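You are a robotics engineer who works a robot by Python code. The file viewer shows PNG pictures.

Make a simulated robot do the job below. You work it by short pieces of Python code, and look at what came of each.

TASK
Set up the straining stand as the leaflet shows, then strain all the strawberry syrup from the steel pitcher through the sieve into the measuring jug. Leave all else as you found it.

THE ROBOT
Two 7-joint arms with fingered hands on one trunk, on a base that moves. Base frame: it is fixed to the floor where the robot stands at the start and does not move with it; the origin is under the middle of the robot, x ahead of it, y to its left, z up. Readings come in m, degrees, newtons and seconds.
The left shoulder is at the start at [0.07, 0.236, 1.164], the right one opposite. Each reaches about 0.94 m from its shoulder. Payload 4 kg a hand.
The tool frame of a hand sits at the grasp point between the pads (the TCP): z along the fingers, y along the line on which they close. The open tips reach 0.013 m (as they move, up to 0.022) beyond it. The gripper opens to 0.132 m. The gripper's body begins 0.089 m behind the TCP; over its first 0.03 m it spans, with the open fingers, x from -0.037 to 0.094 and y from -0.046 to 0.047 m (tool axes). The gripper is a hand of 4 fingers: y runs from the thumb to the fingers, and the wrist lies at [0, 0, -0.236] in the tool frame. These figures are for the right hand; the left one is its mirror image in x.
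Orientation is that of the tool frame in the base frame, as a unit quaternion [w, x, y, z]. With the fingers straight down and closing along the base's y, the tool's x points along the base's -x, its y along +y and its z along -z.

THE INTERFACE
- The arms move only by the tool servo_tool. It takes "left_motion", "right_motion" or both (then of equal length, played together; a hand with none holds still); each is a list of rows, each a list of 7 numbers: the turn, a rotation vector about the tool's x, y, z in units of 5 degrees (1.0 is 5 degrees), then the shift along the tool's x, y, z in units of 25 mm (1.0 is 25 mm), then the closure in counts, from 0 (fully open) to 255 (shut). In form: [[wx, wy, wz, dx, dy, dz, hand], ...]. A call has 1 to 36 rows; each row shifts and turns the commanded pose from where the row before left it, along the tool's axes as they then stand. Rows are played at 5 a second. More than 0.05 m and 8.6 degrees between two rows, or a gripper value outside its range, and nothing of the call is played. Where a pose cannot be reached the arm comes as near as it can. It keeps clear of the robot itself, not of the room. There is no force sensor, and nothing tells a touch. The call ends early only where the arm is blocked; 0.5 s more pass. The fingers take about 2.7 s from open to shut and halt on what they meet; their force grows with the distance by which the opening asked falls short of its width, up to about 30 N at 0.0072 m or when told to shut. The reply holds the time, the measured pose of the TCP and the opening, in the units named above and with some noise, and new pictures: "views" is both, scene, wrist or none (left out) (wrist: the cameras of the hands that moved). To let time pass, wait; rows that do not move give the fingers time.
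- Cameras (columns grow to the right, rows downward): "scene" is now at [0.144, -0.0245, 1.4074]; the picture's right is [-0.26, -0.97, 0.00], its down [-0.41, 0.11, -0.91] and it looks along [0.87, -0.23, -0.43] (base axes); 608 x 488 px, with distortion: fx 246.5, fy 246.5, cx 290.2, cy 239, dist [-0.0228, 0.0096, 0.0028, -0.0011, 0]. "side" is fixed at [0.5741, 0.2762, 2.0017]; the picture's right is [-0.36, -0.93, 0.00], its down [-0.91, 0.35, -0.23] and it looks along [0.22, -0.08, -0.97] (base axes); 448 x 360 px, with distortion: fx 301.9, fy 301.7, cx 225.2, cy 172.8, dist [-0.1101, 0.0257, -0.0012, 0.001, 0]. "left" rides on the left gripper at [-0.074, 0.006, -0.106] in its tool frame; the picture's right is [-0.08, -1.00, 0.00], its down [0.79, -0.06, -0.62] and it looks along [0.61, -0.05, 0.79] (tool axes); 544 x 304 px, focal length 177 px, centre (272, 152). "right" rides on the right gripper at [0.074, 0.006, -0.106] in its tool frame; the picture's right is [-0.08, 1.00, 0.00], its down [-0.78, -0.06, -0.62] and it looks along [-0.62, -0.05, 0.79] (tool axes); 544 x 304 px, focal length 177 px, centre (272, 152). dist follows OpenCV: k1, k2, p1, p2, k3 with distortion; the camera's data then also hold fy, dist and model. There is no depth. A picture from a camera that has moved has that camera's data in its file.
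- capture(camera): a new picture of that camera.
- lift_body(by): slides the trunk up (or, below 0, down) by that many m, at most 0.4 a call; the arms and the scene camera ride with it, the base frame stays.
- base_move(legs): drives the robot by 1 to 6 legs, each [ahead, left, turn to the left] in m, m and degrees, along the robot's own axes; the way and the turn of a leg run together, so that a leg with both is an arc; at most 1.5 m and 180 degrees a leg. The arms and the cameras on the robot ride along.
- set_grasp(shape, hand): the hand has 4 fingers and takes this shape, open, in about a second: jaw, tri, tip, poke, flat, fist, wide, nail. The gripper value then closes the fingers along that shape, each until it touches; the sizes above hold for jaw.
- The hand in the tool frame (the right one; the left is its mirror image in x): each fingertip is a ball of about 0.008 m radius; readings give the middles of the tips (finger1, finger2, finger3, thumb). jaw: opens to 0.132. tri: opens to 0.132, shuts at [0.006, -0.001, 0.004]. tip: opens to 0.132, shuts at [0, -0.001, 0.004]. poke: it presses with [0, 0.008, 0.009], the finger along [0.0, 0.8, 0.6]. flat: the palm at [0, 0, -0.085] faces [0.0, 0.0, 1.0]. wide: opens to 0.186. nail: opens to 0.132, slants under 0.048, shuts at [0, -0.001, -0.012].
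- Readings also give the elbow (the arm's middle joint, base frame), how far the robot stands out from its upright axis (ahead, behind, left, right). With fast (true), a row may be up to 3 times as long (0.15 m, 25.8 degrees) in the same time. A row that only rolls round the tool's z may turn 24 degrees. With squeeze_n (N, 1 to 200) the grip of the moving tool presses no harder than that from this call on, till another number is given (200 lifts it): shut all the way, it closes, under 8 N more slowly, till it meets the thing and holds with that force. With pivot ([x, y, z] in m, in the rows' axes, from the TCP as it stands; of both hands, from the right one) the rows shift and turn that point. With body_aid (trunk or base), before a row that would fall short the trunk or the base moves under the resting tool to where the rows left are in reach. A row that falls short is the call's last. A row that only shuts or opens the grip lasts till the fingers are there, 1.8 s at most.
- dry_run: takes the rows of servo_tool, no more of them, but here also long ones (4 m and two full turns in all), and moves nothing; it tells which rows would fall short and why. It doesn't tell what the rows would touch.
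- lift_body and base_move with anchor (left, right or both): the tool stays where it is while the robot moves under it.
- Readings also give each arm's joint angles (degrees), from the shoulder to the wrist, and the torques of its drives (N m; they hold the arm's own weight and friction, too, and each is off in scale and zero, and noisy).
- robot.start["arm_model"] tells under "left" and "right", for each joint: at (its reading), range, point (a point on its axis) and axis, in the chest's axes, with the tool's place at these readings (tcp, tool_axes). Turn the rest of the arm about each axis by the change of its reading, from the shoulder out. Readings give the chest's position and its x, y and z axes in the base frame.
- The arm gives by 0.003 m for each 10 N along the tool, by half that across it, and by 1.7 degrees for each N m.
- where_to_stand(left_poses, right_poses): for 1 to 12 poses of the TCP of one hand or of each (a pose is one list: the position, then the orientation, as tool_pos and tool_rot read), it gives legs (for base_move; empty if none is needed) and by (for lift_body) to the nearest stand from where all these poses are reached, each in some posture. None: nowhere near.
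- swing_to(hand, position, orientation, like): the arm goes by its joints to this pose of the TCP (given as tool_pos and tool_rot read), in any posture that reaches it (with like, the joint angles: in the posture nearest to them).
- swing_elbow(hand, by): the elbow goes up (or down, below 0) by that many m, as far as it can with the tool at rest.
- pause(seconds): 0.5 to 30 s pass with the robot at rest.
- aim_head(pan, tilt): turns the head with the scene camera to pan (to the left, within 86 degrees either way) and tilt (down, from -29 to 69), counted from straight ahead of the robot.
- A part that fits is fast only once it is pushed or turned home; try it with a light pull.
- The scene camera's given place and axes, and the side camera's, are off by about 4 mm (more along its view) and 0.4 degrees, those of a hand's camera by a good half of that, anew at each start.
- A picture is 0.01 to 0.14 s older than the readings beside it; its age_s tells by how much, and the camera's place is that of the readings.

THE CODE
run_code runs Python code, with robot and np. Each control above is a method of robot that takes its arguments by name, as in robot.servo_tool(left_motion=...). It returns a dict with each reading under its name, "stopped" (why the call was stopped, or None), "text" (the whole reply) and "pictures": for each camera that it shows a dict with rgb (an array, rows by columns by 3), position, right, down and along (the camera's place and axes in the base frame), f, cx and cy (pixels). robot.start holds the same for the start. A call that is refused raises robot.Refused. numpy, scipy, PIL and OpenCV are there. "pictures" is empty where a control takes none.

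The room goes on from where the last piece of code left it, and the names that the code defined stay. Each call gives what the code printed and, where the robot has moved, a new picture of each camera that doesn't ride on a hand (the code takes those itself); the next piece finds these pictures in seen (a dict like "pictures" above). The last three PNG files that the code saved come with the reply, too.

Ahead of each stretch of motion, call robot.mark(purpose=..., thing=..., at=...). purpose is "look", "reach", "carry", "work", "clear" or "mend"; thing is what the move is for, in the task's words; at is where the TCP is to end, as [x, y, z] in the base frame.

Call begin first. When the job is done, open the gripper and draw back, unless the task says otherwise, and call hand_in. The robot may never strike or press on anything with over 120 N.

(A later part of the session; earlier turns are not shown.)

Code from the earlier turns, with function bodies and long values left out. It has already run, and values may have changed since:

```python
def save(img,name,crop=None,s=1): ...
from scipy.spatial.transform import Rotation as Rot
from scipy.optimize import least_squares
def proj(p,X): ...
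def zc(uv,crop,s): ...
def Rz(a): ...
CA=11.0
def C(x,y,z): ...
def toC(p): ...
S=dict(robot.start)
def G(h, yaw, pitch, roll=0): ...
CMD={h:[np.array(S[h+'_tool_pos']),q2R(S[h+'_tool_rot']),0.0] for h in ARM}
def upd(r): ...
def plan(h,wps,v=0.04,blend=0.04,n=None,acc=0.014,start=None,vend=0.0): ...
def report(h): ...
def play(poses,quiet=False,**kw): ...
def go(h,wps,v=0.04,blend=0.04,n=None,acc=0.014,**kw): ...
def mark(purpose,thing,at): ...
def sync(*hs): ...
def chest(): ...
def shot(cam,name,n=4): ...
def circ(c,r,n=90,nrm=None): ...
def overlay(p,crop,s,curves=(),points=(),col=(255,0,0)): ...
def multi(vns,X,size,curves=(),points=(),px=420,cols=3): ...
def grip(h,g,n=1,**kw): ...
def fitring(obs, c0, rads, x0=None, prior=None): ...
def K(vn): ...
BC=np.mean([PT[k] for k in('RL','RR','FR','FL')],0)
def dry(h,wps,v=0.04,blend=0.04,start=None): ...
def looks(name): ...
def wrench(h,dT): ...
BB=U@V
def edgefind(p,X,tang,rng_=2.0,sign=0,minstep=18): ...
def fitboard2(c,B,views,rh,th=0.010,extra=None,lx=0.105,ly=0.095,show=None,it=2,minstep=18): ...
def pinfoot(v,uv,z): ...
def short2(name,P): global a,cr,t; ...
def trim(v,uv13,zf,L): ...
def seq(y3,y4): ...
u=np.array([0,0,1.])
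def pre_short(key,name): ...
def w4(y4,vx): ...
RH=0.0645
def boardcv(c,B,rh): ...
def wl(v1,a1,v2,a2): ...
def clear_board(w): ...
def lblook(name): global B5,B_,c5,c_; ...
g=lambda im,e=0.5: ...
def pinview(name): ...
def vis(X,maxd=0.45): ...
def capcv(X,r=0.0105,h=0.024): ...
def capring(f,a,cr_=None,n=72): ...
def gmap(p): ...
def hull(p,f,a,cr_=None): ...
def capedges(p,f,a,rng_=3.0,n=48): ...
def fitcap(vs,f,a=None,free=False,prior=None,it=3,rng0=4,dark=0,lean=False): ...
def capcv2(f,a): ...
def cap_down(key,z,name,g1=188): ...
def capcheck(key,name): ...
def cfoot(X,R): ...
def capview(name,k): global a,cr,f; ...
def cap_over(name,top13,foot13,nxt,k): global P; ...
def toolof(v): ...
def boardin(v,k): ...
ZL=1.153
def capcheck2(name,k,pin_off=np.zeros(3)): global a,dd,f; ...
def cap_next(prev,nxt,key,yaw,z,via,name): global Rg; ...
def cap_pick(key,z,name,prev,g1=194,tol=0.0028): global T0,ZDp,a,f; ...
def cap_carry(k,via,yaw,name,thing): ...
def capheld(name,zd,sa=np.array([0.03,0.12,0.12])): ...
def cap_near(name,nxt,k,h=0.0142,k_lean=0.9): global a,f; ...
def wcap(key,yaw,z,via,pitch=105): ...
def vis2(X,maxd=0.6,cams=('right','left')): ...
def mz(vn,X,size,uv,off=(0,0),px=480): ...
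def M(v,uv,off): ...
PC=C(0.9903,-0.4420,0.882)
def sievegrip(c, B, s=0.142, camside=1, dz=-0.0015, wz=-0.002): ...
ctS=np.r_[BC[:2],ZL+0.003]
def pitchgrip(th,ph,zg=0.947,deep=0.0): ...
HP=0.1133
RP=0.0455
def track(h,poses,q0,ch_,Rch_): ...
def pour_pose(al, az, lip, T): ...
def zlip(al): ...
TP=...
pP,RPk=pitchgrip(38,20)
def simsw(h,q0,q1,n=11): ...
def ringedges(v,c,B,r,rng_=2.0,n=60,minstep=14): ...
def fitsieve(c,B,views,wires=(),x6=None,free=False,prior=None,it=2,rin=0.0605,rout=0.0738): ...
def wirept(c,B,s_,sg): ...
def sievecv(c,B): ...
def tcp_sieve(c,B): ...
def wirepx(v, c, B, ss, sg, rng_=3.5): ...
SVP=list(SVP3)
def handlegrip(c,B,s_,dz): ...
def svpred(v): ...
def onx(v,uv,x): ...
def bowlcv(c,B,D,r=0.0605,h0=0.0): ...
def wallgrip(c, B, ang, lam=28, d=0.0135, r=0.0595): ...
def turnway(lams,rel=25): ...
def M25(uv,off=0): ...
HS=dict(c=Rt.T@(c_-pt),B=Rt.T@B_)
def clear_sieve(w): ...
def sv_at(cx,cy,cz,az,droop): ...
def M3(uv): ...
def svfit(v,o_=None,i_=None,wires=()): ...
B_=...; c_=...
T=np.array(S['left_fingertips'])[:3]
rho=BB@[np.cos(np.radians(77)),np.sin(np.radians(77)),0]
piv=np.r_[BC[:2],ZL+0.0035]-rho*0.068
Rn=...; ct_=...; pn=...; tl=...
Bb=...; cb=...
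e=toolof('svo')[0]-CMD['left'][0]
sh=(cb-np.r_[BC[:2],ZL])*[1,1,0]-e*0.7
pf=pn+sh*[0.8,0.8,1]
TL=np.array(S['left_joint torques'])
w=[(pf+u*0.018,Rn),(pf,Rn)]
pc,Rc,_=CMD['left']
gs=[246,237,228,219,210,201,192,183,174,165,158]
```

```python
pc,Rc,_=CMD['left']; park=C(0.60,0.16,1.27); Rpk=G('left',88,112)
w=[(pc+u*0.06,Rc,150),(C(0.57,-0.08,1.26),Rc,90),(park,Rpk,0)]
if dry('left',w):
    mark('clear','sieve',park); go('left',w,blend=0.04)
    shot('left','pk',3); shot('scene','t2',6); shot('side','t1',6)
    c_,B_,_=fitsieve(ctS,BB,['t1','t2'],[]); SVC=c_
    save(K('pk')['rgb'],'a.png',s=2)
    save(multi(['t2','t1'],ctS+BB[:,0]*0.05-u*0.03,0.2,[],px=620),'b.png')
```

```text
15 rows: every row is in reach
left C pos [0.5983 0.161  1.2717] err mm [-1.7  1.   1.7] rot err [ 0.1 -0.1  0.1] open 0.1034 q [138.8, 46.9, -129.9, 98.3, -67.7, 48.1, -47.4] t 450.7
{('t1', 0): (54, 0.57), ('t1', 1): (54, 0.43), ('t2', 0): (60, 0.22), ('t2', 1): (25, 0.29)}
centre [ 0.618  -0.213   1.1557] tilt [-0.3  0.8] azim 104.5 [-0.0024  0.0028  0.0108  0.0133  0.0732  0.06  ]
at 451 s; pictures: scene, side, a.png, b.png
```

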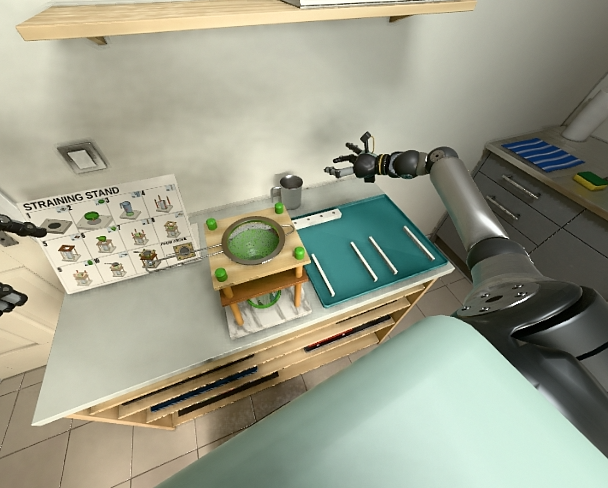

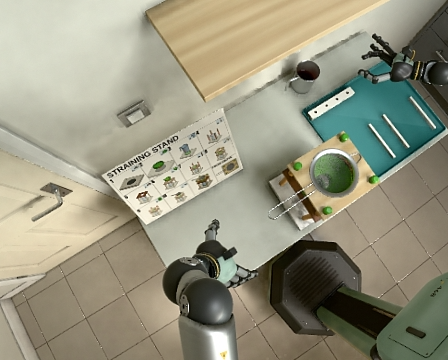

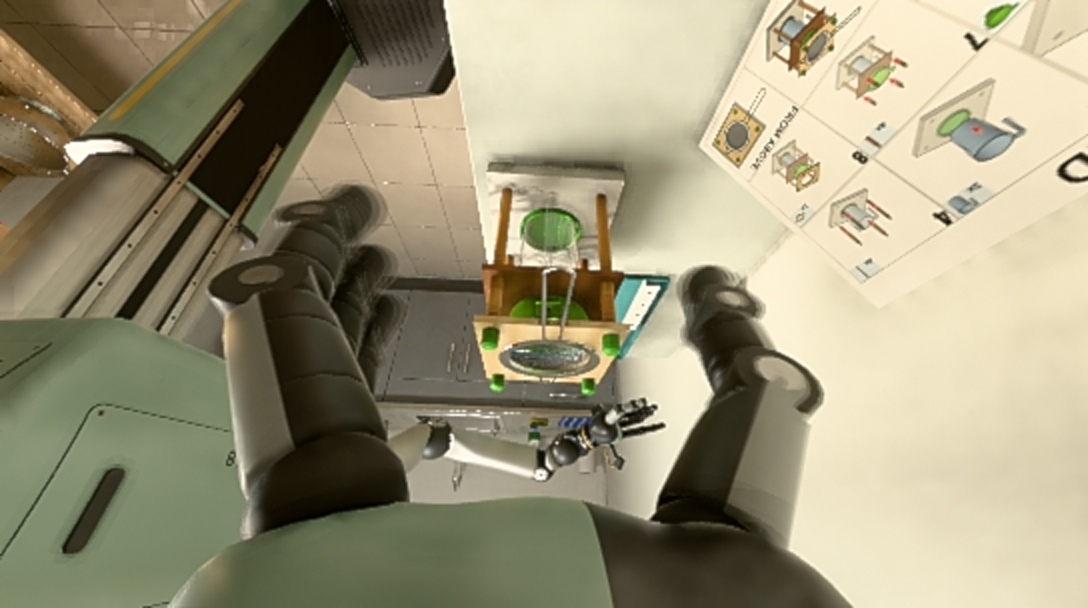

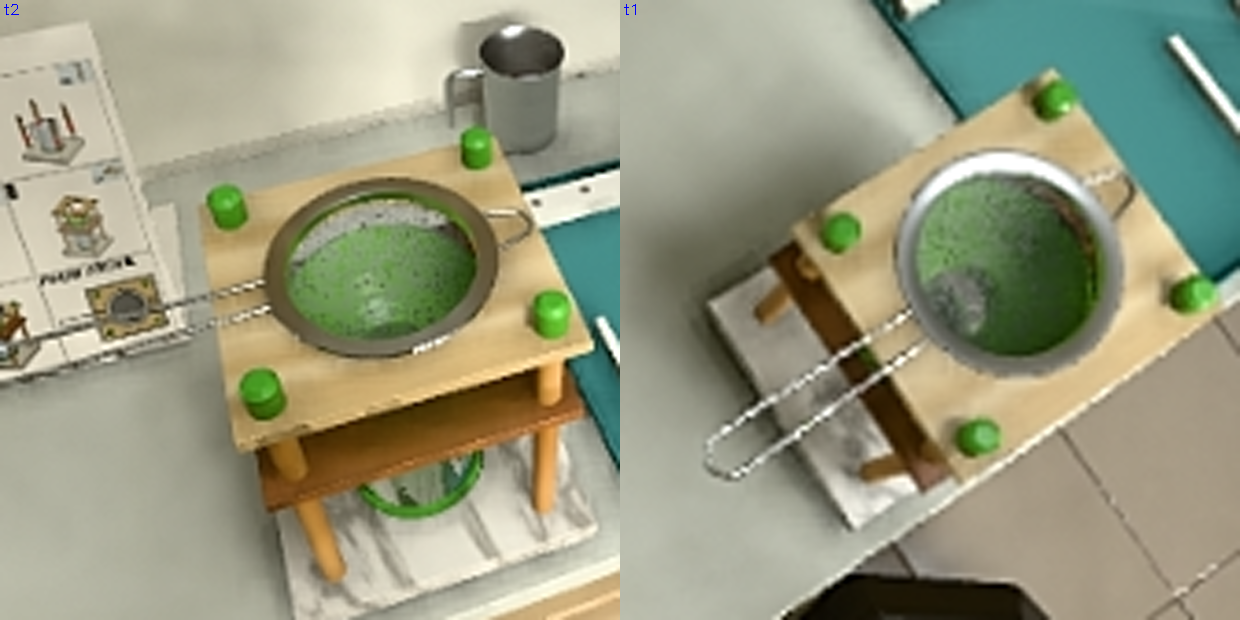

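```python
mark('reach','steel pitcher',pP)
upd(robot.set_grasp(shape='jaw',hand='right')); CMD['right'][2]=0
r=upd(robot.lift_body(by=-0.12)); print(r['stopped'],S['chest position'],S['trunk travel left (down, up)']); sync(); report('right'); report('left')
looks('pa'); shot('left','pk',3)
def pitchcv(o,Rp=np.eye(3)):
    hb=np.array([[0,r_,0.099] for r_ in np.linspace(0.043,0.075,5)]+[[0,0.08,z] for z in np.linspace(0.03,0.094,8)])@Rz(CA-2).T
    return [circ(o+Rp@[0,0,HP],RP,40,Rp),circ(o+Rp@[0,0,0.002],0.041,30,Rp),o+hb@Rp.T]
save(g(overlay(K('pa'),(170,0,390,180),5,pitchcv(PC)),0.85),'a.png'); save(K('pk')['rgb'],'b.png',s=2)
```

```text
None [0.1453, -0.1278, 1.2621] [-0.742, 0.198]
right C pos [ 0.86   -0.5428  1.0124] err mm [0. 0. 0.] rot err [0. 0. 0.] open 0.1318 q [20.1, 53.7, 6.7, 72.9, -57.9, 10.8, 128.6] t 453.9
left C pos [0.5986 0.1606 1.1525] err mm [0. 0. 0.] rot err [0. 0. 0.] open 0.1317 q [138.8, 46.8, -129.8, 98.2, -67.9, 48.2, -47.5] t 453.9
at 454 s; pictures: scene, side, a.png, b.png
```

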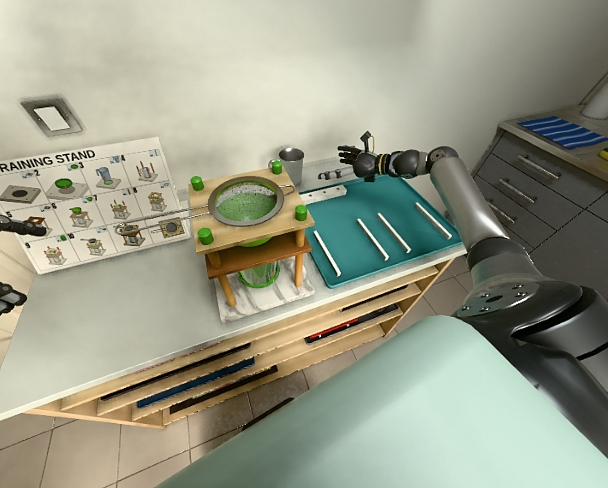

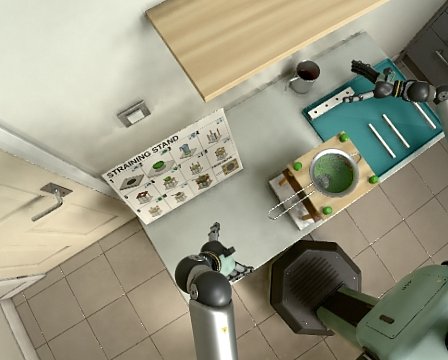

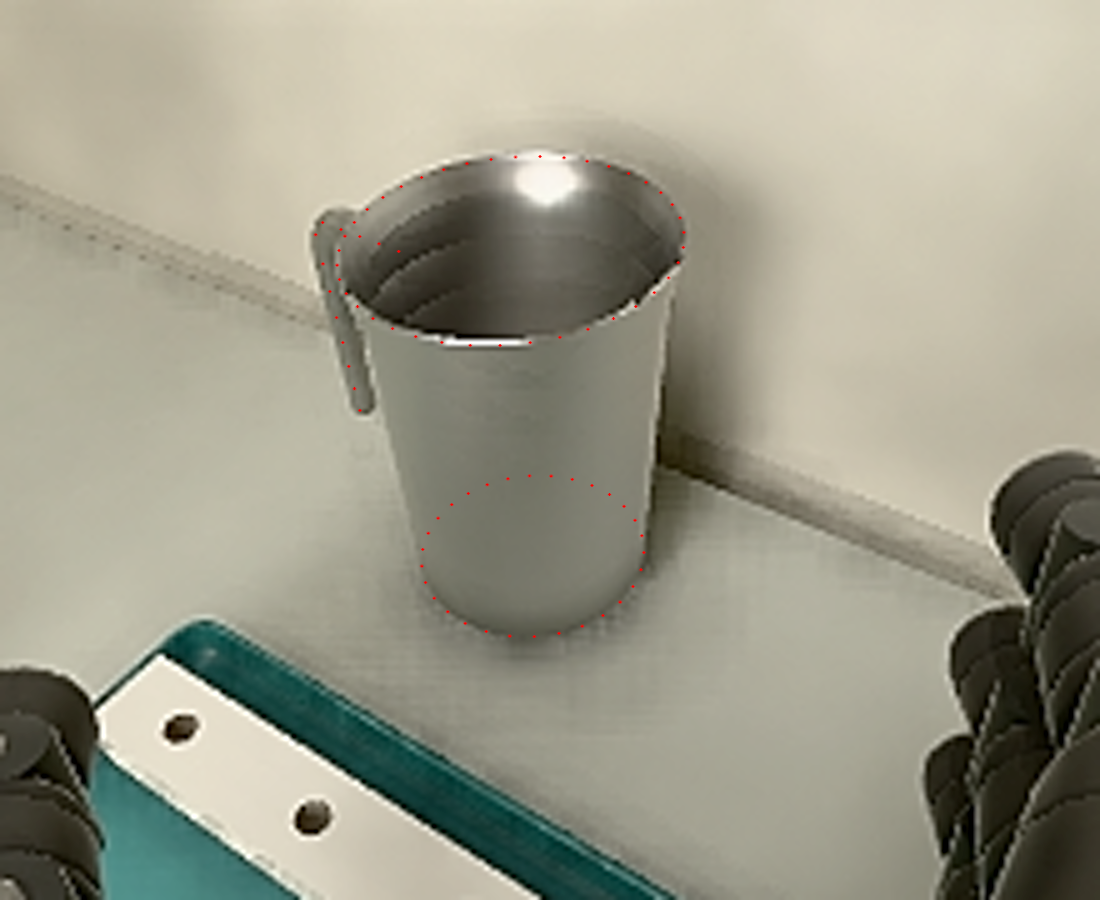

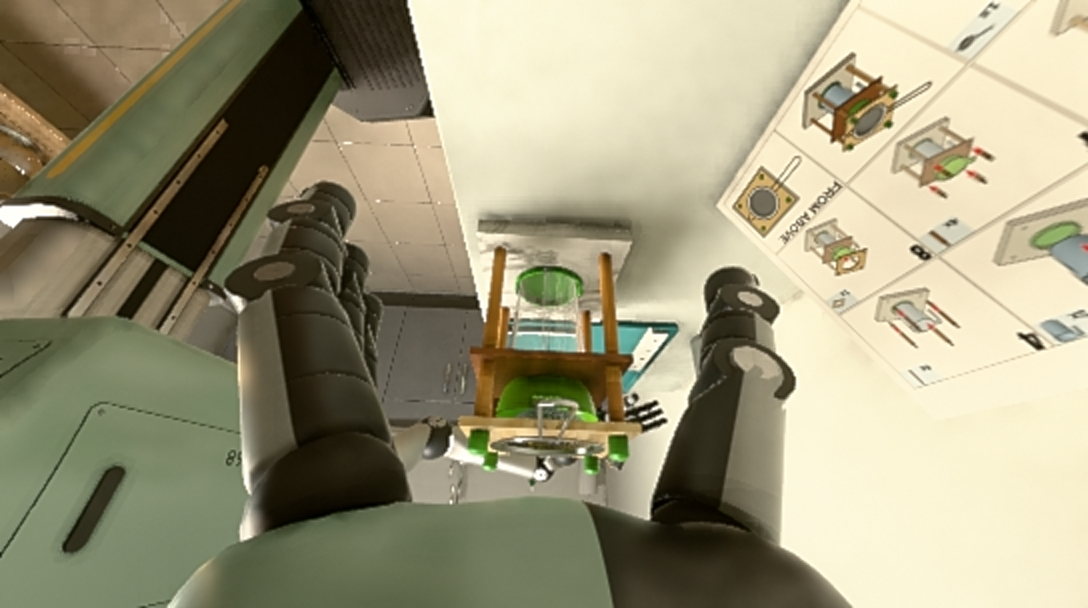

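```python
def fitpitch(vs,o,Rp=np.eye(3),free_rot=False,prior=None,it=2,minstep=10):
    cams={v:K(v) for v in vs}
    for k in range(it):
        E=[]
        for v,p in cams.items():
            for an in np.linspace(0,2*np.pi,48,endpoint=False):
                d=np.array([np.cos(an),np.sin(an),0]); q=d*RP+[0,0,HP]; tg_=np.array([-d[1],d[0],0]); e=edgefind(p,o+Rp@q,Rp@tg_,3 if k==0 else 1.3,minstep=minstep)
                if e is not None: E.append((v,q,tg_,e))
            cb=Rp.T@(p['position']-o); a0=np.arctan2(cb[1],cb[0]); da=np.arccos(min(1,0.042/np.hypot(*cb[:2])))
            for sg in(1,-1):
                for z in np.linspace(0.012,0.085,9):
                    q=np.array([0.042*np.cos(a0+sg*da),0.042*np.sin(a0+sg*da),z]); e=edgefind(p,o+Rp@q,Rp[:,2],3 if k==0 else 1.3,minstep=minstep)
                    if e is not None: E.append((v,q,np.array([0,0,1.]),e))
        grp={v:[np.array([e[i] for e in E if e[0]==v]) for i in(1,2,3)] for v in vs if any(e[0]==v for e in E)}
        def fn(x,det=False):
            o_,R_=o+x[:3],Rot.from_rotvec(Rp[:,:2]@x[3:5]).as_matrix()@Rp; res={}
            for v,(Q,T,U) in grp.items():
                a_=proj(cams[v],o_+Q@R_.T); d=proj(cams[v],o_+(Q+T*0.002)@R_.T)-a_; d/=np.linalg.norm(d,axis=1)[:,None]; e=U-a_; res[v]=(e[:,0]*d[:,1]-e[:,1]*d[:,0])/0.5
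            if det: return res
            return np.concatenate(list(res.values())+[x[3:]/(0.1 if free_rot else 0.001)]+([prior(o_,R_)] if prior else []))
        s=least_squares(fn,np.zeros(5),x_scale=0.001,loss='cauchy'); rs=fn(s.x,True); o,Rp=o+s.x[:3],Rot.from_rotvec(Rp[:,:2]@s.x[3:5]).as_matrix()@Rp
    print({v:(len(r),round(float(np.median(np.abs(r)))*0.5,2)) for v,r in rs.items()},toC(o),toC(Rp[:,2])); return o,Rp
o_,_=fitpitch(['pa','pw'],PC); PC0=PC.copy(); PC=np.r_[o_[:2],0.882]
pP,RPk=pitchgrip(38,20,zg=0.945,deep=0.003); e=toolof('pa')[0]-CMD['right'][0]; print(toC(e)*1000)
w=[(pP-RPk[:,2]*0.07,RPk,15),(pP,RPk,25)]
if dry('right',w):
    T0=np.array(S['right_joint torques']); go('right',w,v=0.025,acc=0.006)
    shot('right','pb',3); pt,Rt=toolof('pb'); o_,_=fitpitch(['pb'],PC,prior=lambda o,R:[(o[2]-0.882)/0.001]); print('axis in the tool',Rt.T@(np.r_[o_[:2],pt[2]-0.0014]-pt),S['right_fingertips'])
    save(g(overlay(K('pb'),(100,0,460,270),3.2,pitchcv(o_)),0.85),'a.png')
```

```text
{'pa': (63, 0.24), 'pw': (60, 0.33)} [ 0.9909 -0.4419  0.8826] [0.001  0.0004 1.    ]
[ 0.0626  1.7971 -0.0221]
8 rows: every row is in reach
right C pos [ 0.9908 -0.4401  0.9447] err mm [ 0.7  2.3 -0.6] rot err [0.1 0.2 0. ] open 0.1194 q [53.1, 36.2, -20.2, 32.3, -50.6, 12.2, 110.4] t 457.4
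{'pb': (43, 0.17)} [ 0.9896 -0.4448  0.8819] [-0.0001  0.0005  1.    ]
axis in the tool [-0.0016  0.0015 -0.0003] [[0.0228, 0.068, 0.0057], [0.0, 0.0673, 0.0047], [-0.0228, 0.0682, 0.0049], [-0.0002, -0.069, 0.0043]]
at 457 s; pictures: scene, side, a.png
```

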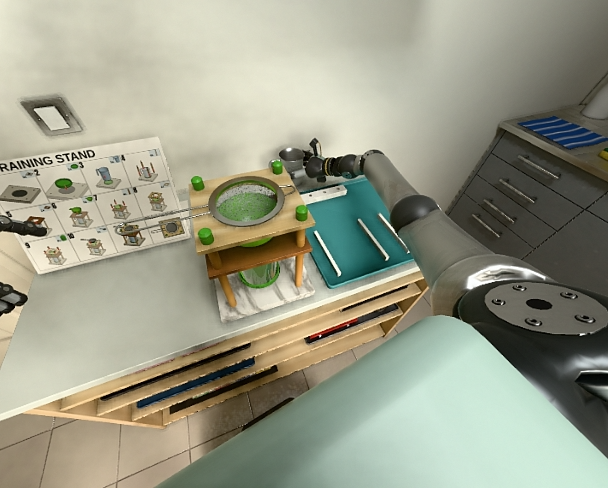

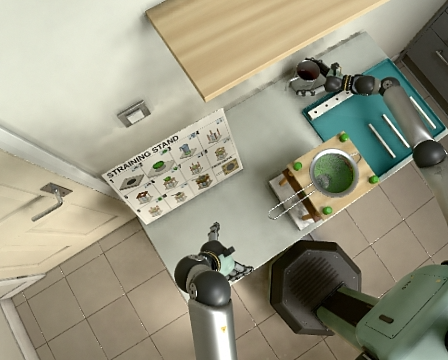

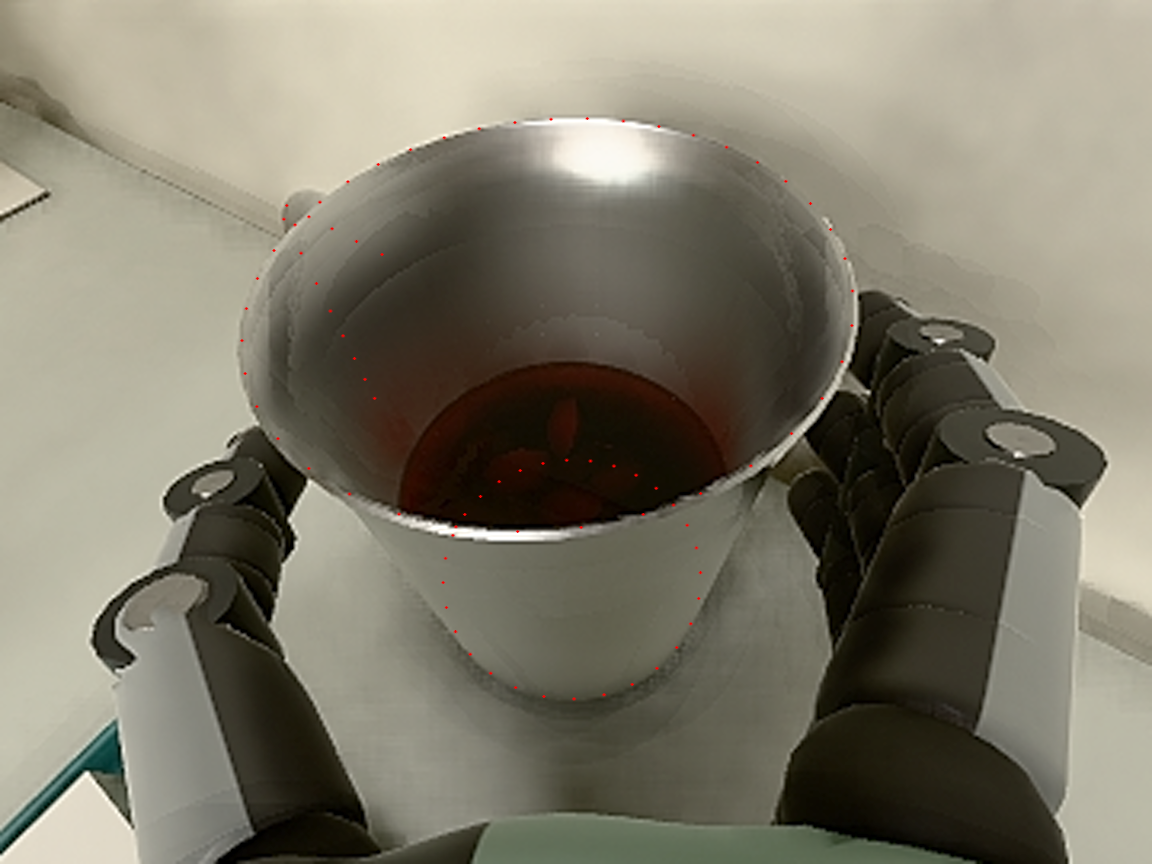

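```python
grip('right',255,1,squeeze_n=30); shot('right','pc',3)
pt,Rt=toolof('pc'); o1,Rp1=fitpitch(['pc'],o_,free_rot=True,prior=lambda o,R:np.r_[(o[2]-0.882)/0.001,R[:2,2]/0.02])
HPI=dict(o=Rt.T@(o1-pt),R=Rt.T@Rp1); PICK=[x.copy() if hasattr(x,'copy') else x for x in CMD['right']]
T0=np.array(S['right_joint torques']); pc,Rc,_=CMD['right']
if 0.075<S['right_opening']<0.088:
    mark('carry','steel pitcher',np.r_[BC[:2],1.27]); go('right',[(pc+C(-0.008,-0.004,0.04),Rc)],v=0.012,acc=0.004); print(S['right_fingertips'],wrench('right',np.array(S['right_joint torques'])-T0))
    shot('right','pd',3)
def ppred(v): pt,Rt=toolof(v); return pt+Rt@HPI['o'],Rt@HPI['R']
o2,Rp2=fitpitch(['pd'],*ppred('pd'),free_rot=True); pt,Rt=toolof('pd'); print('in the tool',Rt.T@(o2-pt),HPI['o'],(Rt.T@Rp2)[:,2],HPI['R'][:,2])
save(np.hstack([g(overlay(K(v),(130,0,440,270),2.3,pitchcv(*ppred(v))),0.85) for v in('pc','pd')]),'a.png')
```

```text
open 0.075 [[0.0234, 0.0446, 0.0047], [-0.0002, 0.0471, 0.0051], [-0.0227, 0.0461, 0.0049], [-0.0001, -0.0471, 0.0043]] t 460.3
{'pc': (47, 0.2)} [ 0.9887 -0.4438  0.882 ] [ 0.0062 -0.0102  0.9999]
Traceback (most recent call last):
  File "code203", line 10, in <module>
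    o2,Rp2=fitpitch(['pd'],*ppred('pd'),free_rot=True); pt,Rt=toolof('pd'); print('in the tool',Rt.T@(o2-pt),HPI['o'],(Rt.T@Rp2)[:,2],HPI['R'][:,2])
                            ~~~~~^^^^^^
  File "code203", line 9, in ppred
    def ppred(v): pt,Rt=toolof(v); return pt+Rt@HPI['o'],Rt@HPI['R']
                        ~~~~~~^^^
  File "code147", line 10, in toolof
    h,p=VIEWS[v]; Rt=Rof(p)@MOUNT[h][1].T; return p['position']-Rt@MOUNT[h][0],Rt
        ~~~~~^^^
KeyError: 'pd'
at 460 s; pictures: scene, side
```

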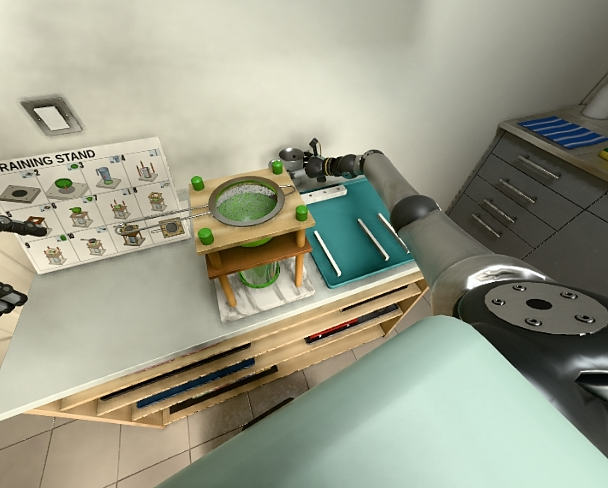

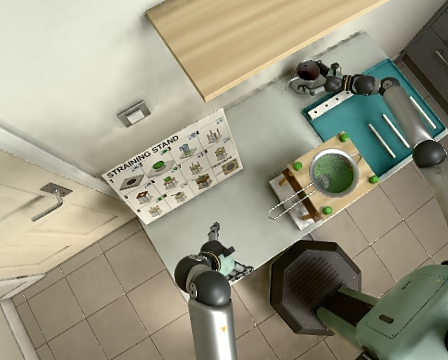

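```python
mark('carry','steel pitcher',np.r_[BC[:2],1.27]); go('right',[(pc+C(-0.008,-0.004,0.04),Rc)],v=0.012,acc=0.004); print(S['right_fingertips'],wrench('right',np.array(S['right_joint torques'])-T0))
shot('right','pd',3)
o2,Rp2=fitpitch(['pd'],*ppred('pd'),free_rot=True); pt,Rt=toolof('pd'); print('in the tool',Rt.T@(o2-pt),HPI['o'],(Rt.T@Rp2)[:,2],HPI['R'][:,2])
save(np.hstack([g(overlay(K(v),(130,0,440,270),2.3,pitchcv(*ppred(v))),0.85) for v in('pc','pd')]),'a.png')
```

```text
right C pos [ 0.9822 -0.4465  0.9848] err mm [ 0.1 -0.  -0.5] rot err [0.2 0.  0. ] open 0.0745 q [49.0, 39.1, -14.6, 44.6, -53.0, 6.1, 116.2] t 462.0
[[0.0234, 0.0446, 0.0047], [-0.0002, 0.0471, 0.0051], [-0.0227, 0.0461, 0.0049], [-0.0001, -0.0471, 0.0043]] [ 1.398   1.4567 -5.727 ]
{'pd': (46, 0.17)} [ 0.9822 -0.4483  0.9234] [-0.0008 -0.0162  0.9999]
in the tool [-0.0586  0.0003  0.0199] [-0.0585  0.0003  0.0201] [ 0.9357  0.0101 -0.3526] [ 0.938   0.0119 -0.3464]
at 462 s; pictures: scene, side, a.png
```

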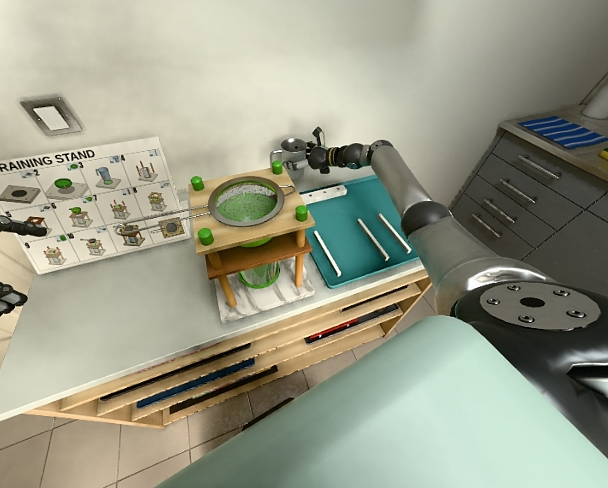

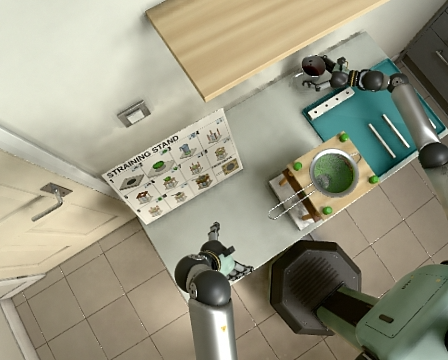

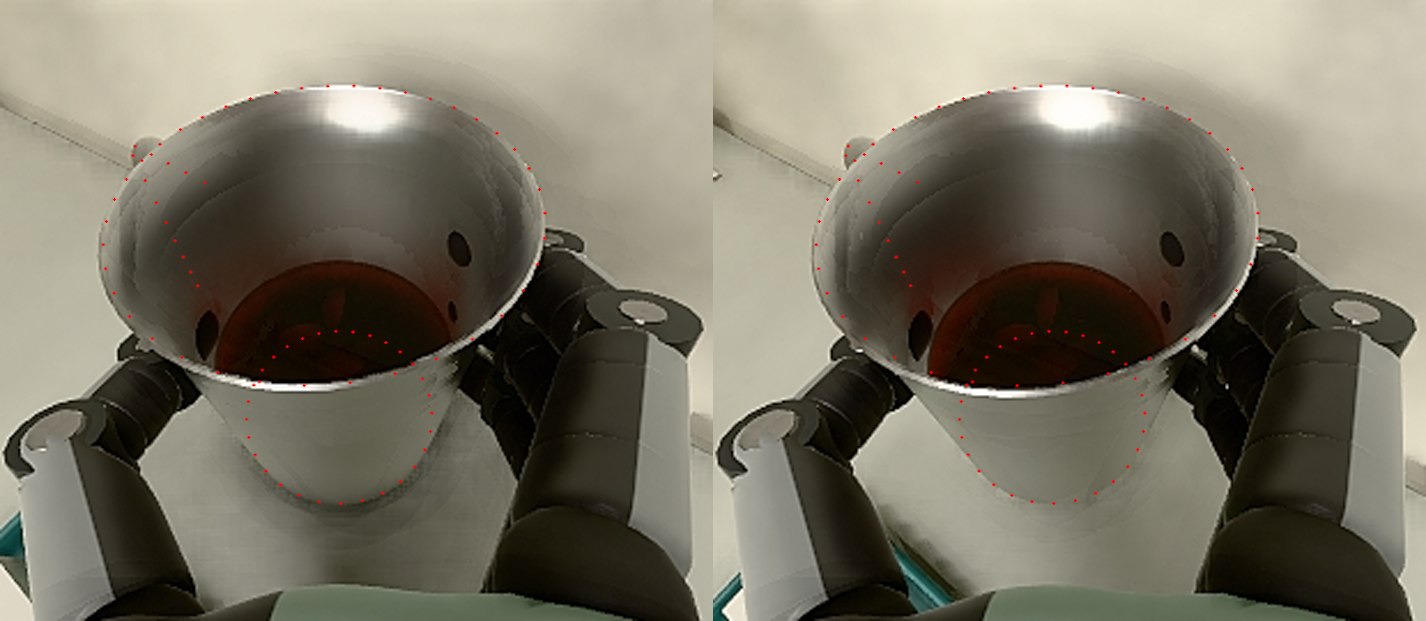

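```python
print(HPI, PICK, TP, CMD['right'])
print(SVC, toC(SVC))
```

```text
{'o': array([-0.0585,  0.0003,  0.0201]), 'R': array([[ 0.2194,  0.2683,  0.938 ],
       [ 0.7533, -0.6576,  0.0119],
       [ 0.62  ,  0.704 , -0.3464]])} [array([ 1.0564, -0.2454,  0.9453]), array([[ 0.2244,  0.7547,  0.6165],
       [ 0.2581, -0.6561,  0.7092],
       [ 0.9397,  0.    , -0.342 ]]), 255] (array([0.0003, 0.0037, 0.0664]), array([[-0.0298, -0.9962, -0.0819],
       [-0.3407,  0.0872, -0.9361],
       [ 0.9397,  0.    , -0.342 ]])) [array([ 1.0493, -0.2509,  0.9853]), array([[ 0.2244,  0.7547,  0.6165],
       [ 0.2581, -0.6561,  0.7092],
       [ 0.9397,  0.    , -0.342 ]]), np.float64(255.0)]
[ 0.6473 -0.0912  1.1557] [ 0.618  -0.213   1.1557]
at 462 s; pictures: none, as the robot has not moved
```

```python
looks('pc0'); shot('left','l0',4)
import cv2
from PIL import Image
def big(name,s=2): 
    im=K(name)['rgb']; return cv2.resize(np.asarray(im).astype(np.uint8),None,fx=s,fy=s,interpolation=cv2.INTER_CUBIC)
Image.fromarray(big('pc0')).save('a.png'); Image.fromarray(big('t2')).save('b.png'); Image.fromarray(big('l0')).save('c.png')
```

```text
at 462 s; pictures: a.png, b.png, c.png
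```

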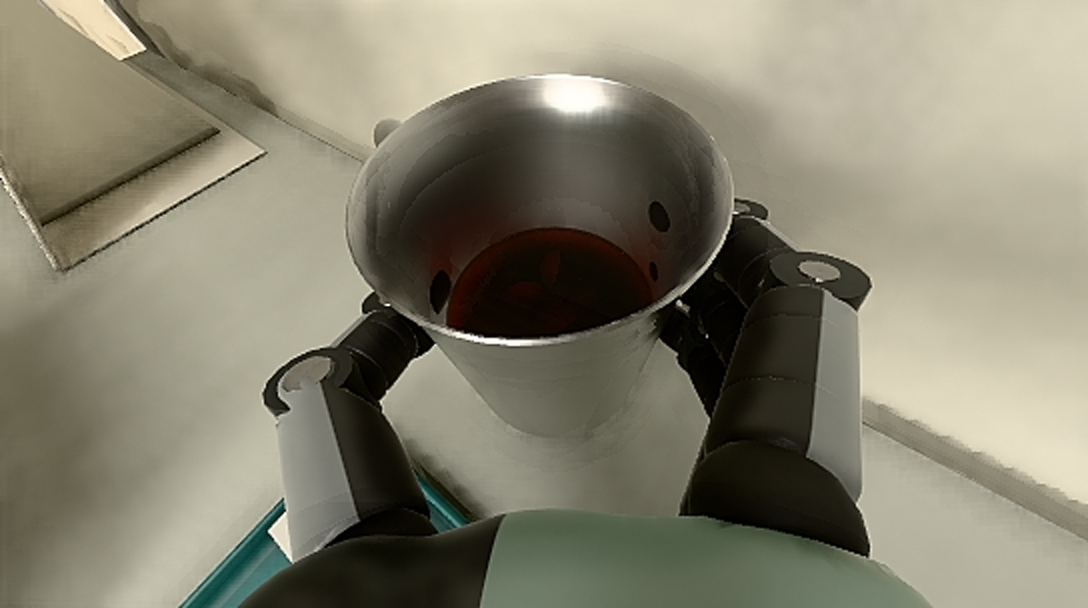

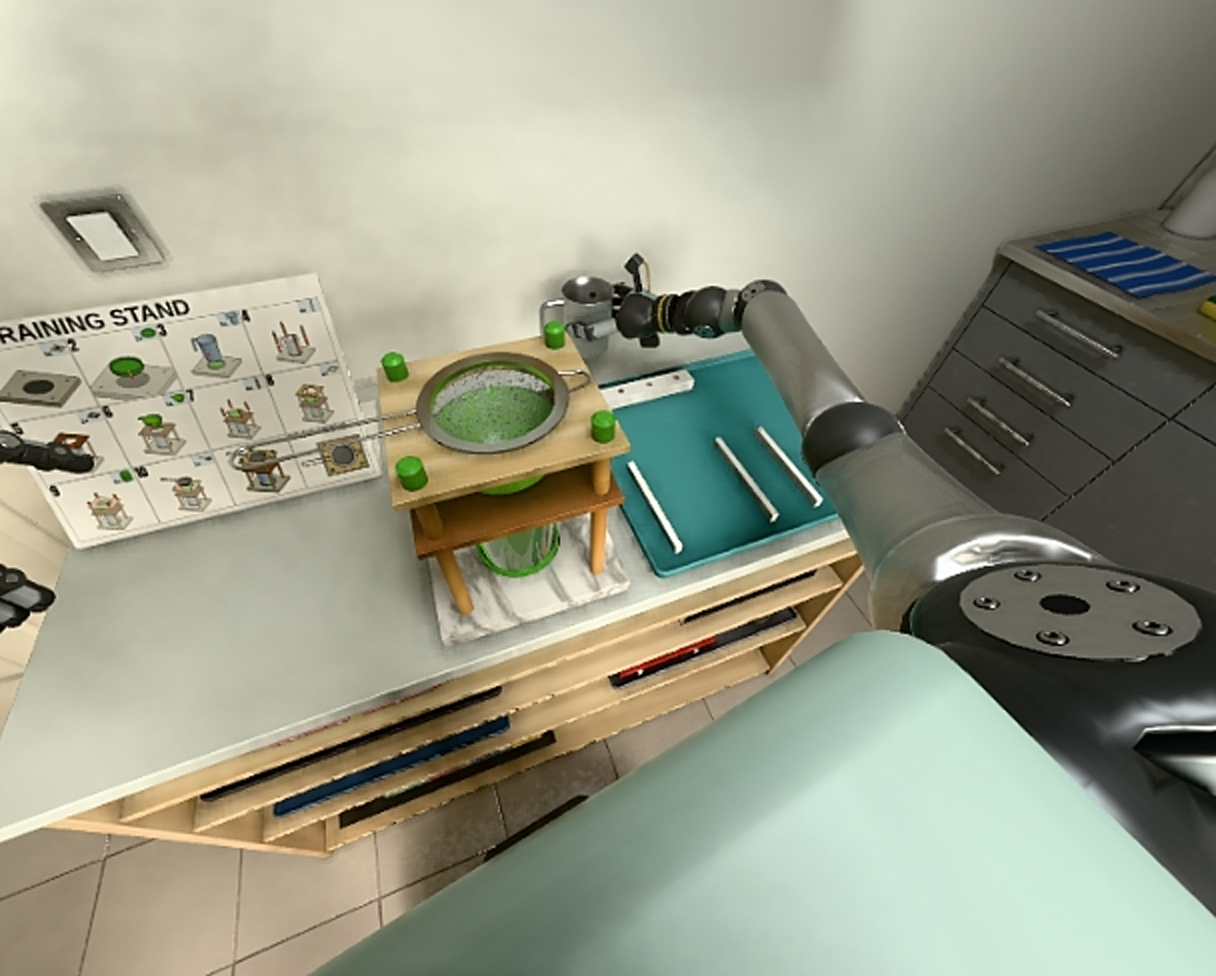

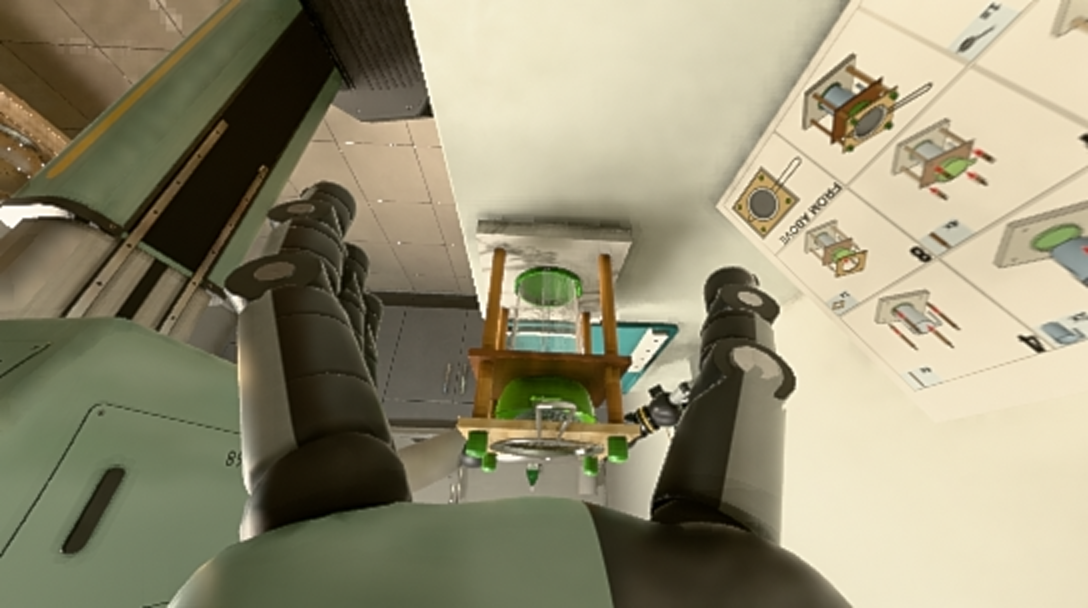

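```python
Rlip=HPI['R']@Rz(CA+38+95)   # pitcher frame (x toward the lip) in tool axes
print(np.round(Rlip,3))
TP=(-Rlip.T@HPI['o'],Rlip.T); print(TP)
def setback(al): return np.interp(al,[0,50,90,130],[0.05,0.022,0.015,0.005])
AZ=185
def lipat(al,az=AZ,dz=0,ds=0):
    d=Rz(CA+az)@[1,0,0]; p=SVC-d*(setback(al)+ds); p[2]=zlip(al)+dz; return p
def pp(al,az=AZ,dz=0,ds=0): return pour_pose(al,az,lipat(al,az,dz,ds),TP)
# body model in tool frame: (point, radius, name)
def bodypts():
    B=[]
    o,Rp=HPI['o'],HPI['R']
    for z,r in[(0.0,0.042),(0.03,0.042),(0.06,0.042),(0.09,0.042),(HP,RP)]:
        for an in np.linspace(0,2*np.pi,24,endpoint=False): B.append((o+Rp@[r*np.cos(an),r*np.sin(an),z],0.001,'pitcher'))
    for X in pitchcv(o*0)[2]: B.append((o+Rp@X,0.007,'handle'))
    B.append((np.array([0.074+0.006,0.006,-0.106-0.008]),0.032,'camera'))
    for z,y in[(0.004,0.047),(-0.025,0.058),(-0.05,0.06),(-0.075,0.045)]:
        B.append((np.array([0,-y,z]),0.014,'thumb'))
        for x in(-0.023,0,0.023): B.append((np.array([x,y,z]),0.014,'finger'))
    for z in np.linspace(-0.11,-0.28,9): B.append((np.array([0,0,z]),0.05,'palm'))
    return B
BP=bodypts(); BPp=np.array([b[0] for b in BP]); BPr=np.array([b[1] for b in BP]); BPn=[b[2] for b in BP]
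CAPS=np.array([(0.691,-0.130),(0.688,-0.300),(0.5415,-0.127),(0.538,-0.297)])
def clear(p,R):
    X=np.array([toC(x) for x in p+BPp@R.T]) if False else (p+BPp@R.T)@Rz(CA)
    out={}
    dx=np.maximum(np.maximum(0.52-X[:,0],X[:,0]-0.712),0); dy=np.maximum(np.maximum(-0.32-X[:,1],X[:,1]+0.106),0); dz=np.maximum(X[:,2]-1.16,0)
    d=np.sqrt(dx**2+dy**2+dz**2)-BPr; i=d.argmin(); out['board']=(round(d[i]*1000),BPn[i])
    dc=np.min([np.hypot(np.maximum(np.linalg.norm(X[:,:2]-c,axis=1)-0.012,0),np.maximum(X[:,2]-1.178,0)) for c in CAPS],axis=0)-BPr; i=dc.argmin(); out['cap']=(round(dc[i]*1000),BPn[i])
    d=1.065-X[:,0]-BPr; i=d.argmin(); out['wall']=(round(d[i]*1000),BPn[i])
    d=np.hypot(np.maximum(0.854-X[:,0],0),np.maximum(1.49-X[:,2],0))-BPr; i=d.argmin(); out['shelf']=round(d[i]*1000)
    return out
print(toC(C(1,2,3)), C(1,2,3)@Rz(CA))
for al in [0,15,30,40,45,50,55,60,70,80,90,100,110,120,130]:
    p,R=pp(al); print(al,toC(p),clear(p,R))
```

```text
[[-0.02  -0.346  0.938]
 [-0.996  0.089  0.012]
 [-0.088 -0.934 -0.346]]
(array([ 0.0009, -0.0015,  0.0618]), array([[-0.0197, -0.9959, -0.0878],
       [-0.346 ,  0.0892, -0.934 ],
       [ 0.938 ,  0.0119, -0.3464]]))
[1. 2. 3.] [1. 2. 3.]
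0 [ 0.7121 -0.2033  1.2635] {'board': (41, 'pitcher'), 'cap': (33, 'pitcher'), 'wall': (279, 'finger'), 'shelf': 143}
15 [ 0.7155 -0.203   1.2668] {'board': (36, 'pitcher'), 'cap': (38, 'pitcher'), 'wall': (276, 'finger'), 'shelf': 163}
30 [ 0.715  -0.203   1.2727] {'board': (38, 'pitcher'), 'cap': (34, 'handle'), 'wall': (279, 'finger'), 'shelf': 174}
40 [ 0.7123 -0.2032  1.2662] {'board': (33, 'pitcher'), 'cap': (23, 'handle'), 'wall': (279, 'pitcher'), 'shelf': 184}
45 [ 0.7102 -0.2034  1.2631] {'board': (32, 'pitcher'), 'cap': (18, 'handle'), 'wall': (280, 'pitcher'), 'shelf': 191}
50 [ 0.7076 -0.2037  1.2611] {'board': (31, 'handle'), 'cap': (14, 'handle'), 'wall': (281, 'pitcher'), 'shelf': 197}
55 [ 0.7064 -0.2038  1.259 ] {'board': (28, 'handle'), 'cap': (12, 'handle'), 'wall': (282, 'pitcher'), 'shelf': 202}
60 [ 0.7046 -0.2039  1.2602] {'board': (29, 'handle'), 'cap': (13, 'handle'), 'wall': (284, 'pitcher'), 'shelf': 202}
70 [ 0.6997 -0.2044  1.2623] {'board': (32, 'handle'), 'cap': (17, 'handle'), 'wall': (291, 'pitcher'), 'shelf': 203}
80 [ 0.6927 -0.205   1.268 ] {'board': (34, 'thumb'), 'cap': (26, 'handle'), 'wall': (302, 'pitcher'), 'shelf': 204}
90 [ 0.6841 -0.2057  1.2726] {'board': (34, 'thumb'), 'cap': (33, 'handle'), 'wall': (315, 'pitcher'), 'shelf': 204}
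100 [ 0.6731 -0.2067  1.2794] {'board': (39, 'thumb'), 'cap': (38, 'thumb'), 'wall': (322, 'pitcher'), 'shelf': 202}
110 [ 0.6608 -0.2078  1.2845] {'board': (45, 'thumb'), 'cap': (34, 'camera'), 'wall': (331, 'pitcher'), 'shelf': 207}
120 [ 0.6475 -0.2089  1.2879] {'board': (36, 'camera'), 'cap': (19, 'camera'), 'wall': (342, 'pitcher'), 'shelf': 218}
130 [ 0.6335 -0.2101  1.2893] {'board': (22, 'camera'), 'cap': (4, 'camera'), 'wall': (357, 'pitcher'), 'shelf': 232}
at 462 s; pictures: none, as the robot has not moved
```

```python
print([j['range'] for j in robot.start['arm_model']['right']['joints']] if 'joints' in robot.start['arm_model']['right'] else robot.start['arm_model']['right'])
def pp2(al,az,dy=0,dz=0,ds=0): return pour_pose(al,az,lipat(al,az,dz,ds)+C(0,dy,0),TP)
q0=S['right_joint angles']
for az in (170,175,180,185,190):
    print('az',az)
    p0,R0=pp2(30,az)
    pc=CMD['right'][0]
    w1=(pc+C(-0.045,-0.005,0.11),G('right',42,20)); 
    pm,Rm=pp2(8,az-22); w2=(np.r_[C(0.83,-0.35,0)[:2],1.26],Rm)
    wps=[w1,w2,(p0,R0)]+[pp2(a,az) for a in (45,55,70,90,110,125)]
    ps=plan('right',wps,0.02,0.05)
    tr=track('right',[(p,R) for p,R,_ in ps],q0,*chest())
    print([None if t is None else t[1].astype(int).tolist() for t in tr[::6]+tr[-1:]])
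    for a in (45,55,65,110,120,130): print('  ',a,{k:v for k,v in clear(*pp2(a,az)).items() if k in('board','cap')})
```

```text
{'at': [-21.74, 146.45, 44.11, 101.55, -83.74, 50.88, 47.76], 'range': [[-66.0, 170.0], [-23.0, 147.0], [-147.0, 147.0], [2.0, 144.0], [-84.0, 84.0], [-115.0, 115.0], [-172.0, 172.0]], 'point': [[0.0668, -0.1618, 0.0005], [0.0668, -0.2351, 0.0006], [0.0987, -0.2926, 0.0813], [0.1987, -0.4087, 0.2728], [0.4181, -0.2318, 0.2793], [0.4635, -0.2727, 0.23], [0.4638, -0.2727, 0.175]], 'axis': [[0.0, -1.0, 0.0004], [-0.9299, 0.0001, 0.3678], [0.3065, -0.5523, 0.7752], [-0.5012, 0.5987, 0.6248], [0.4624, -0.425, 0.7782], [0.6724, 0.7402, 0.0046], [0.0059, 0.0009, -1.0]], 'slides': [False, False, False, False, False, False, False], 'tcp': [0.4649, -0.2725, -0.0063], 'tool_axes': [[-1.0, 0.0002, -0.0059], [0.0002, 1.0, 0.0009], [0.0059, 0.0009, -1.0]]}
az 170
[[49, 38, -10, 45, -56, 3, 114], [47, 48, -9, 66, -63, 2, 132], [48, 55, -13, 86, -63, 4, 147], [54, 60, -17, 101, -63, 7, 154], [51, 61, -17, 115, -57, 10, 147], [41, 61, -12, 123, -49, 6, 130], [28, 58, -4, 127, -42, 2, 107], [19, 54, 2, 131, -36, 2, 83], [14, 49, 6, 133, -33, 5, 60], [10, 44, 8, 134, -34, 10, 40], [10, 44, 8, 134, -34, 10, 40]]
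   45 {'board': (31, 'pitcher'), 'cap': (31, 'handle')}
   55 {'board': (28, 'handle'), 'cap': (30, 'handle')}
   65 {'board': (31, 'handle'), 'cap': (33, 'handle')}
   110 {'board': (45, 'thumb'), 'cap': (33, 'camera')}
   120 {'board': (36, 'camera'), 'cap': (19, 'camera')}
   130 {'board': (22, 'camera'), 'cap': (5, 'camera')}
az 175
[[49, 38, -10, 45, -56, 3, 114], [47, 48, -10, 66, -63, 3, 132], [51, 56, -17, 83, -63, 9, 145], [58, 61, -23, 96, -62, 14, 151], [55, 60, -22, 110, -56, 16, 143], [45, 60, -17, 119, -49, 12, 127], [32, 59, -9, 124, -41, 8, 105], [23, 55, -2, 127, -35, 8, 83], [16, 51, 2, 129, -32, 12, 60], [13, 47, 5, 130, -32, 16, 41], [13, 47, 5, 130, -32, 16, 41]]
   45 {'board': (32, 'pitcher'), 'cap': (25, 'handle')}
   55 {'board': (28, 'handle'), 'cap': (23, 'handle')}
   65 {'board': (30, 'handle'), 'cap': (27, 'handle')}
   110 {'board': (45, 'thumb'), 'cap': (33, 'camera')}
   120 {'board': (36, 'camera'), 'cap': (18, 'camera')}
   130 {'board': (22, 'camera'), 'cap': (4, 'camera')}
az 180
[[49, 38, -10, 45, -56, 3, 114], [48, 48, -11, 65, -63, 4, 131], [55, 58, -22, 80, -63, 14, 143], [64, 62, -30, 92, -61, 22, 147], [59, 60, -28, 106, -56, 22, 140], [49, 60, -23, 115, -48, 18, 124], [36, 59, -14, 120, -40, 15, 104], [27, 57, -8, 123, -34, 15, 82], [20, 54, -3, 125, -30, 18, 61], [16, 50, 1, 127, -29, 23, 43], [16, 50, 1, 127, -29, 23, 43]]
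   45 {'board': (32, 'pitcher'), 'cap': (20, 'handle')}
   55 {'board': (28, 'handle'), 'cap': (17, 'handle')}
   65 {'board': (30, 'handle'), 'cap': (21, 'handle')}
   110 {'board': (45, 'thumb'), 'cap': (33, 'camera')}
   120 {'board': (36, 'camera'), 'cap': (18, 'camera')}
   130 {'board': (22, 'camera'), 'cap': (4, 'camera')}
az 185
[[49, 38, -10, 45, -56, 3, 114], [48, 48, -11, 65, -63, 4, 131], [59, 58, -28, 77, -62, 19, 141], [71, 62, -40, 86, -61, 29, 143], [65, 60, -34, 101, -56, 28, 138], [56, 60, -30, 110, -49, 24, 124], [43, 60, -21, 115, -41, 21, 105], [33, 59, -14, 119, -34, 21, 85], [25, 56, -8, 121, -29, 24, 65], [20, 54, -5, 123, -26, 29, 45], [20, 54, -5, 123, -26, 30, 44]]
   45 {'board': (32, 'pitcher'), 'cap': (18, 'handle')}
   55 {'board': (28, 'handle'), 'cap': (12, 'handle')}
   65 {'board': (30, 'handle'), 'cap': (15, 'handle')}
   110 {'board': (45, 'thumb'), 'cap': (34, 'camera')}
   120 {'board': (36, 'camera'), 'cap': (19, 'camera')}
   130 {'board': (22, 'camera'), 'cap': (4, 'camera')}
az 190
[[49, 38, -10, 45, -56, 3, 114], [49, 48, -12, 64, -63, 5, 131], [64, 59, -34, 73, -62, 24, 139], [79, 62, -50, 81, -61, 37, 140], [71, 59, -42, 96, -56, 35, 135], [62, 59, -36, 106, -49, 30, 122], [49, 60, -27, 111, -40, 27, 104], [39, 60, -21, 115, -33, 27, 85], [31, 59, -16, 118, -26, 30, 66], [25, 58, -13, 119, -22, 36, 47], [25, 57, -12, 119, -22, 36, 46]]
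   45 {'board': (32, 'pitcher'), 'cap': (17, 'handle')}
   55 {'board': (28, 'handle'), 'cap': (10, 'handle')}
   65 {'board': (30, 'handle'), 'cap': (12, 'handle')}
   110 {'board': (45, 'thumb'), 'cap': (36, 'camera')}
   120 {'board': (36, 'camera'), 'cap': (21, 'camera')}
   130 {'board': (22, 'camera'), 'cap': (6, 'camera')}
at 462 s; pictures: none, as the robot has not moved
```

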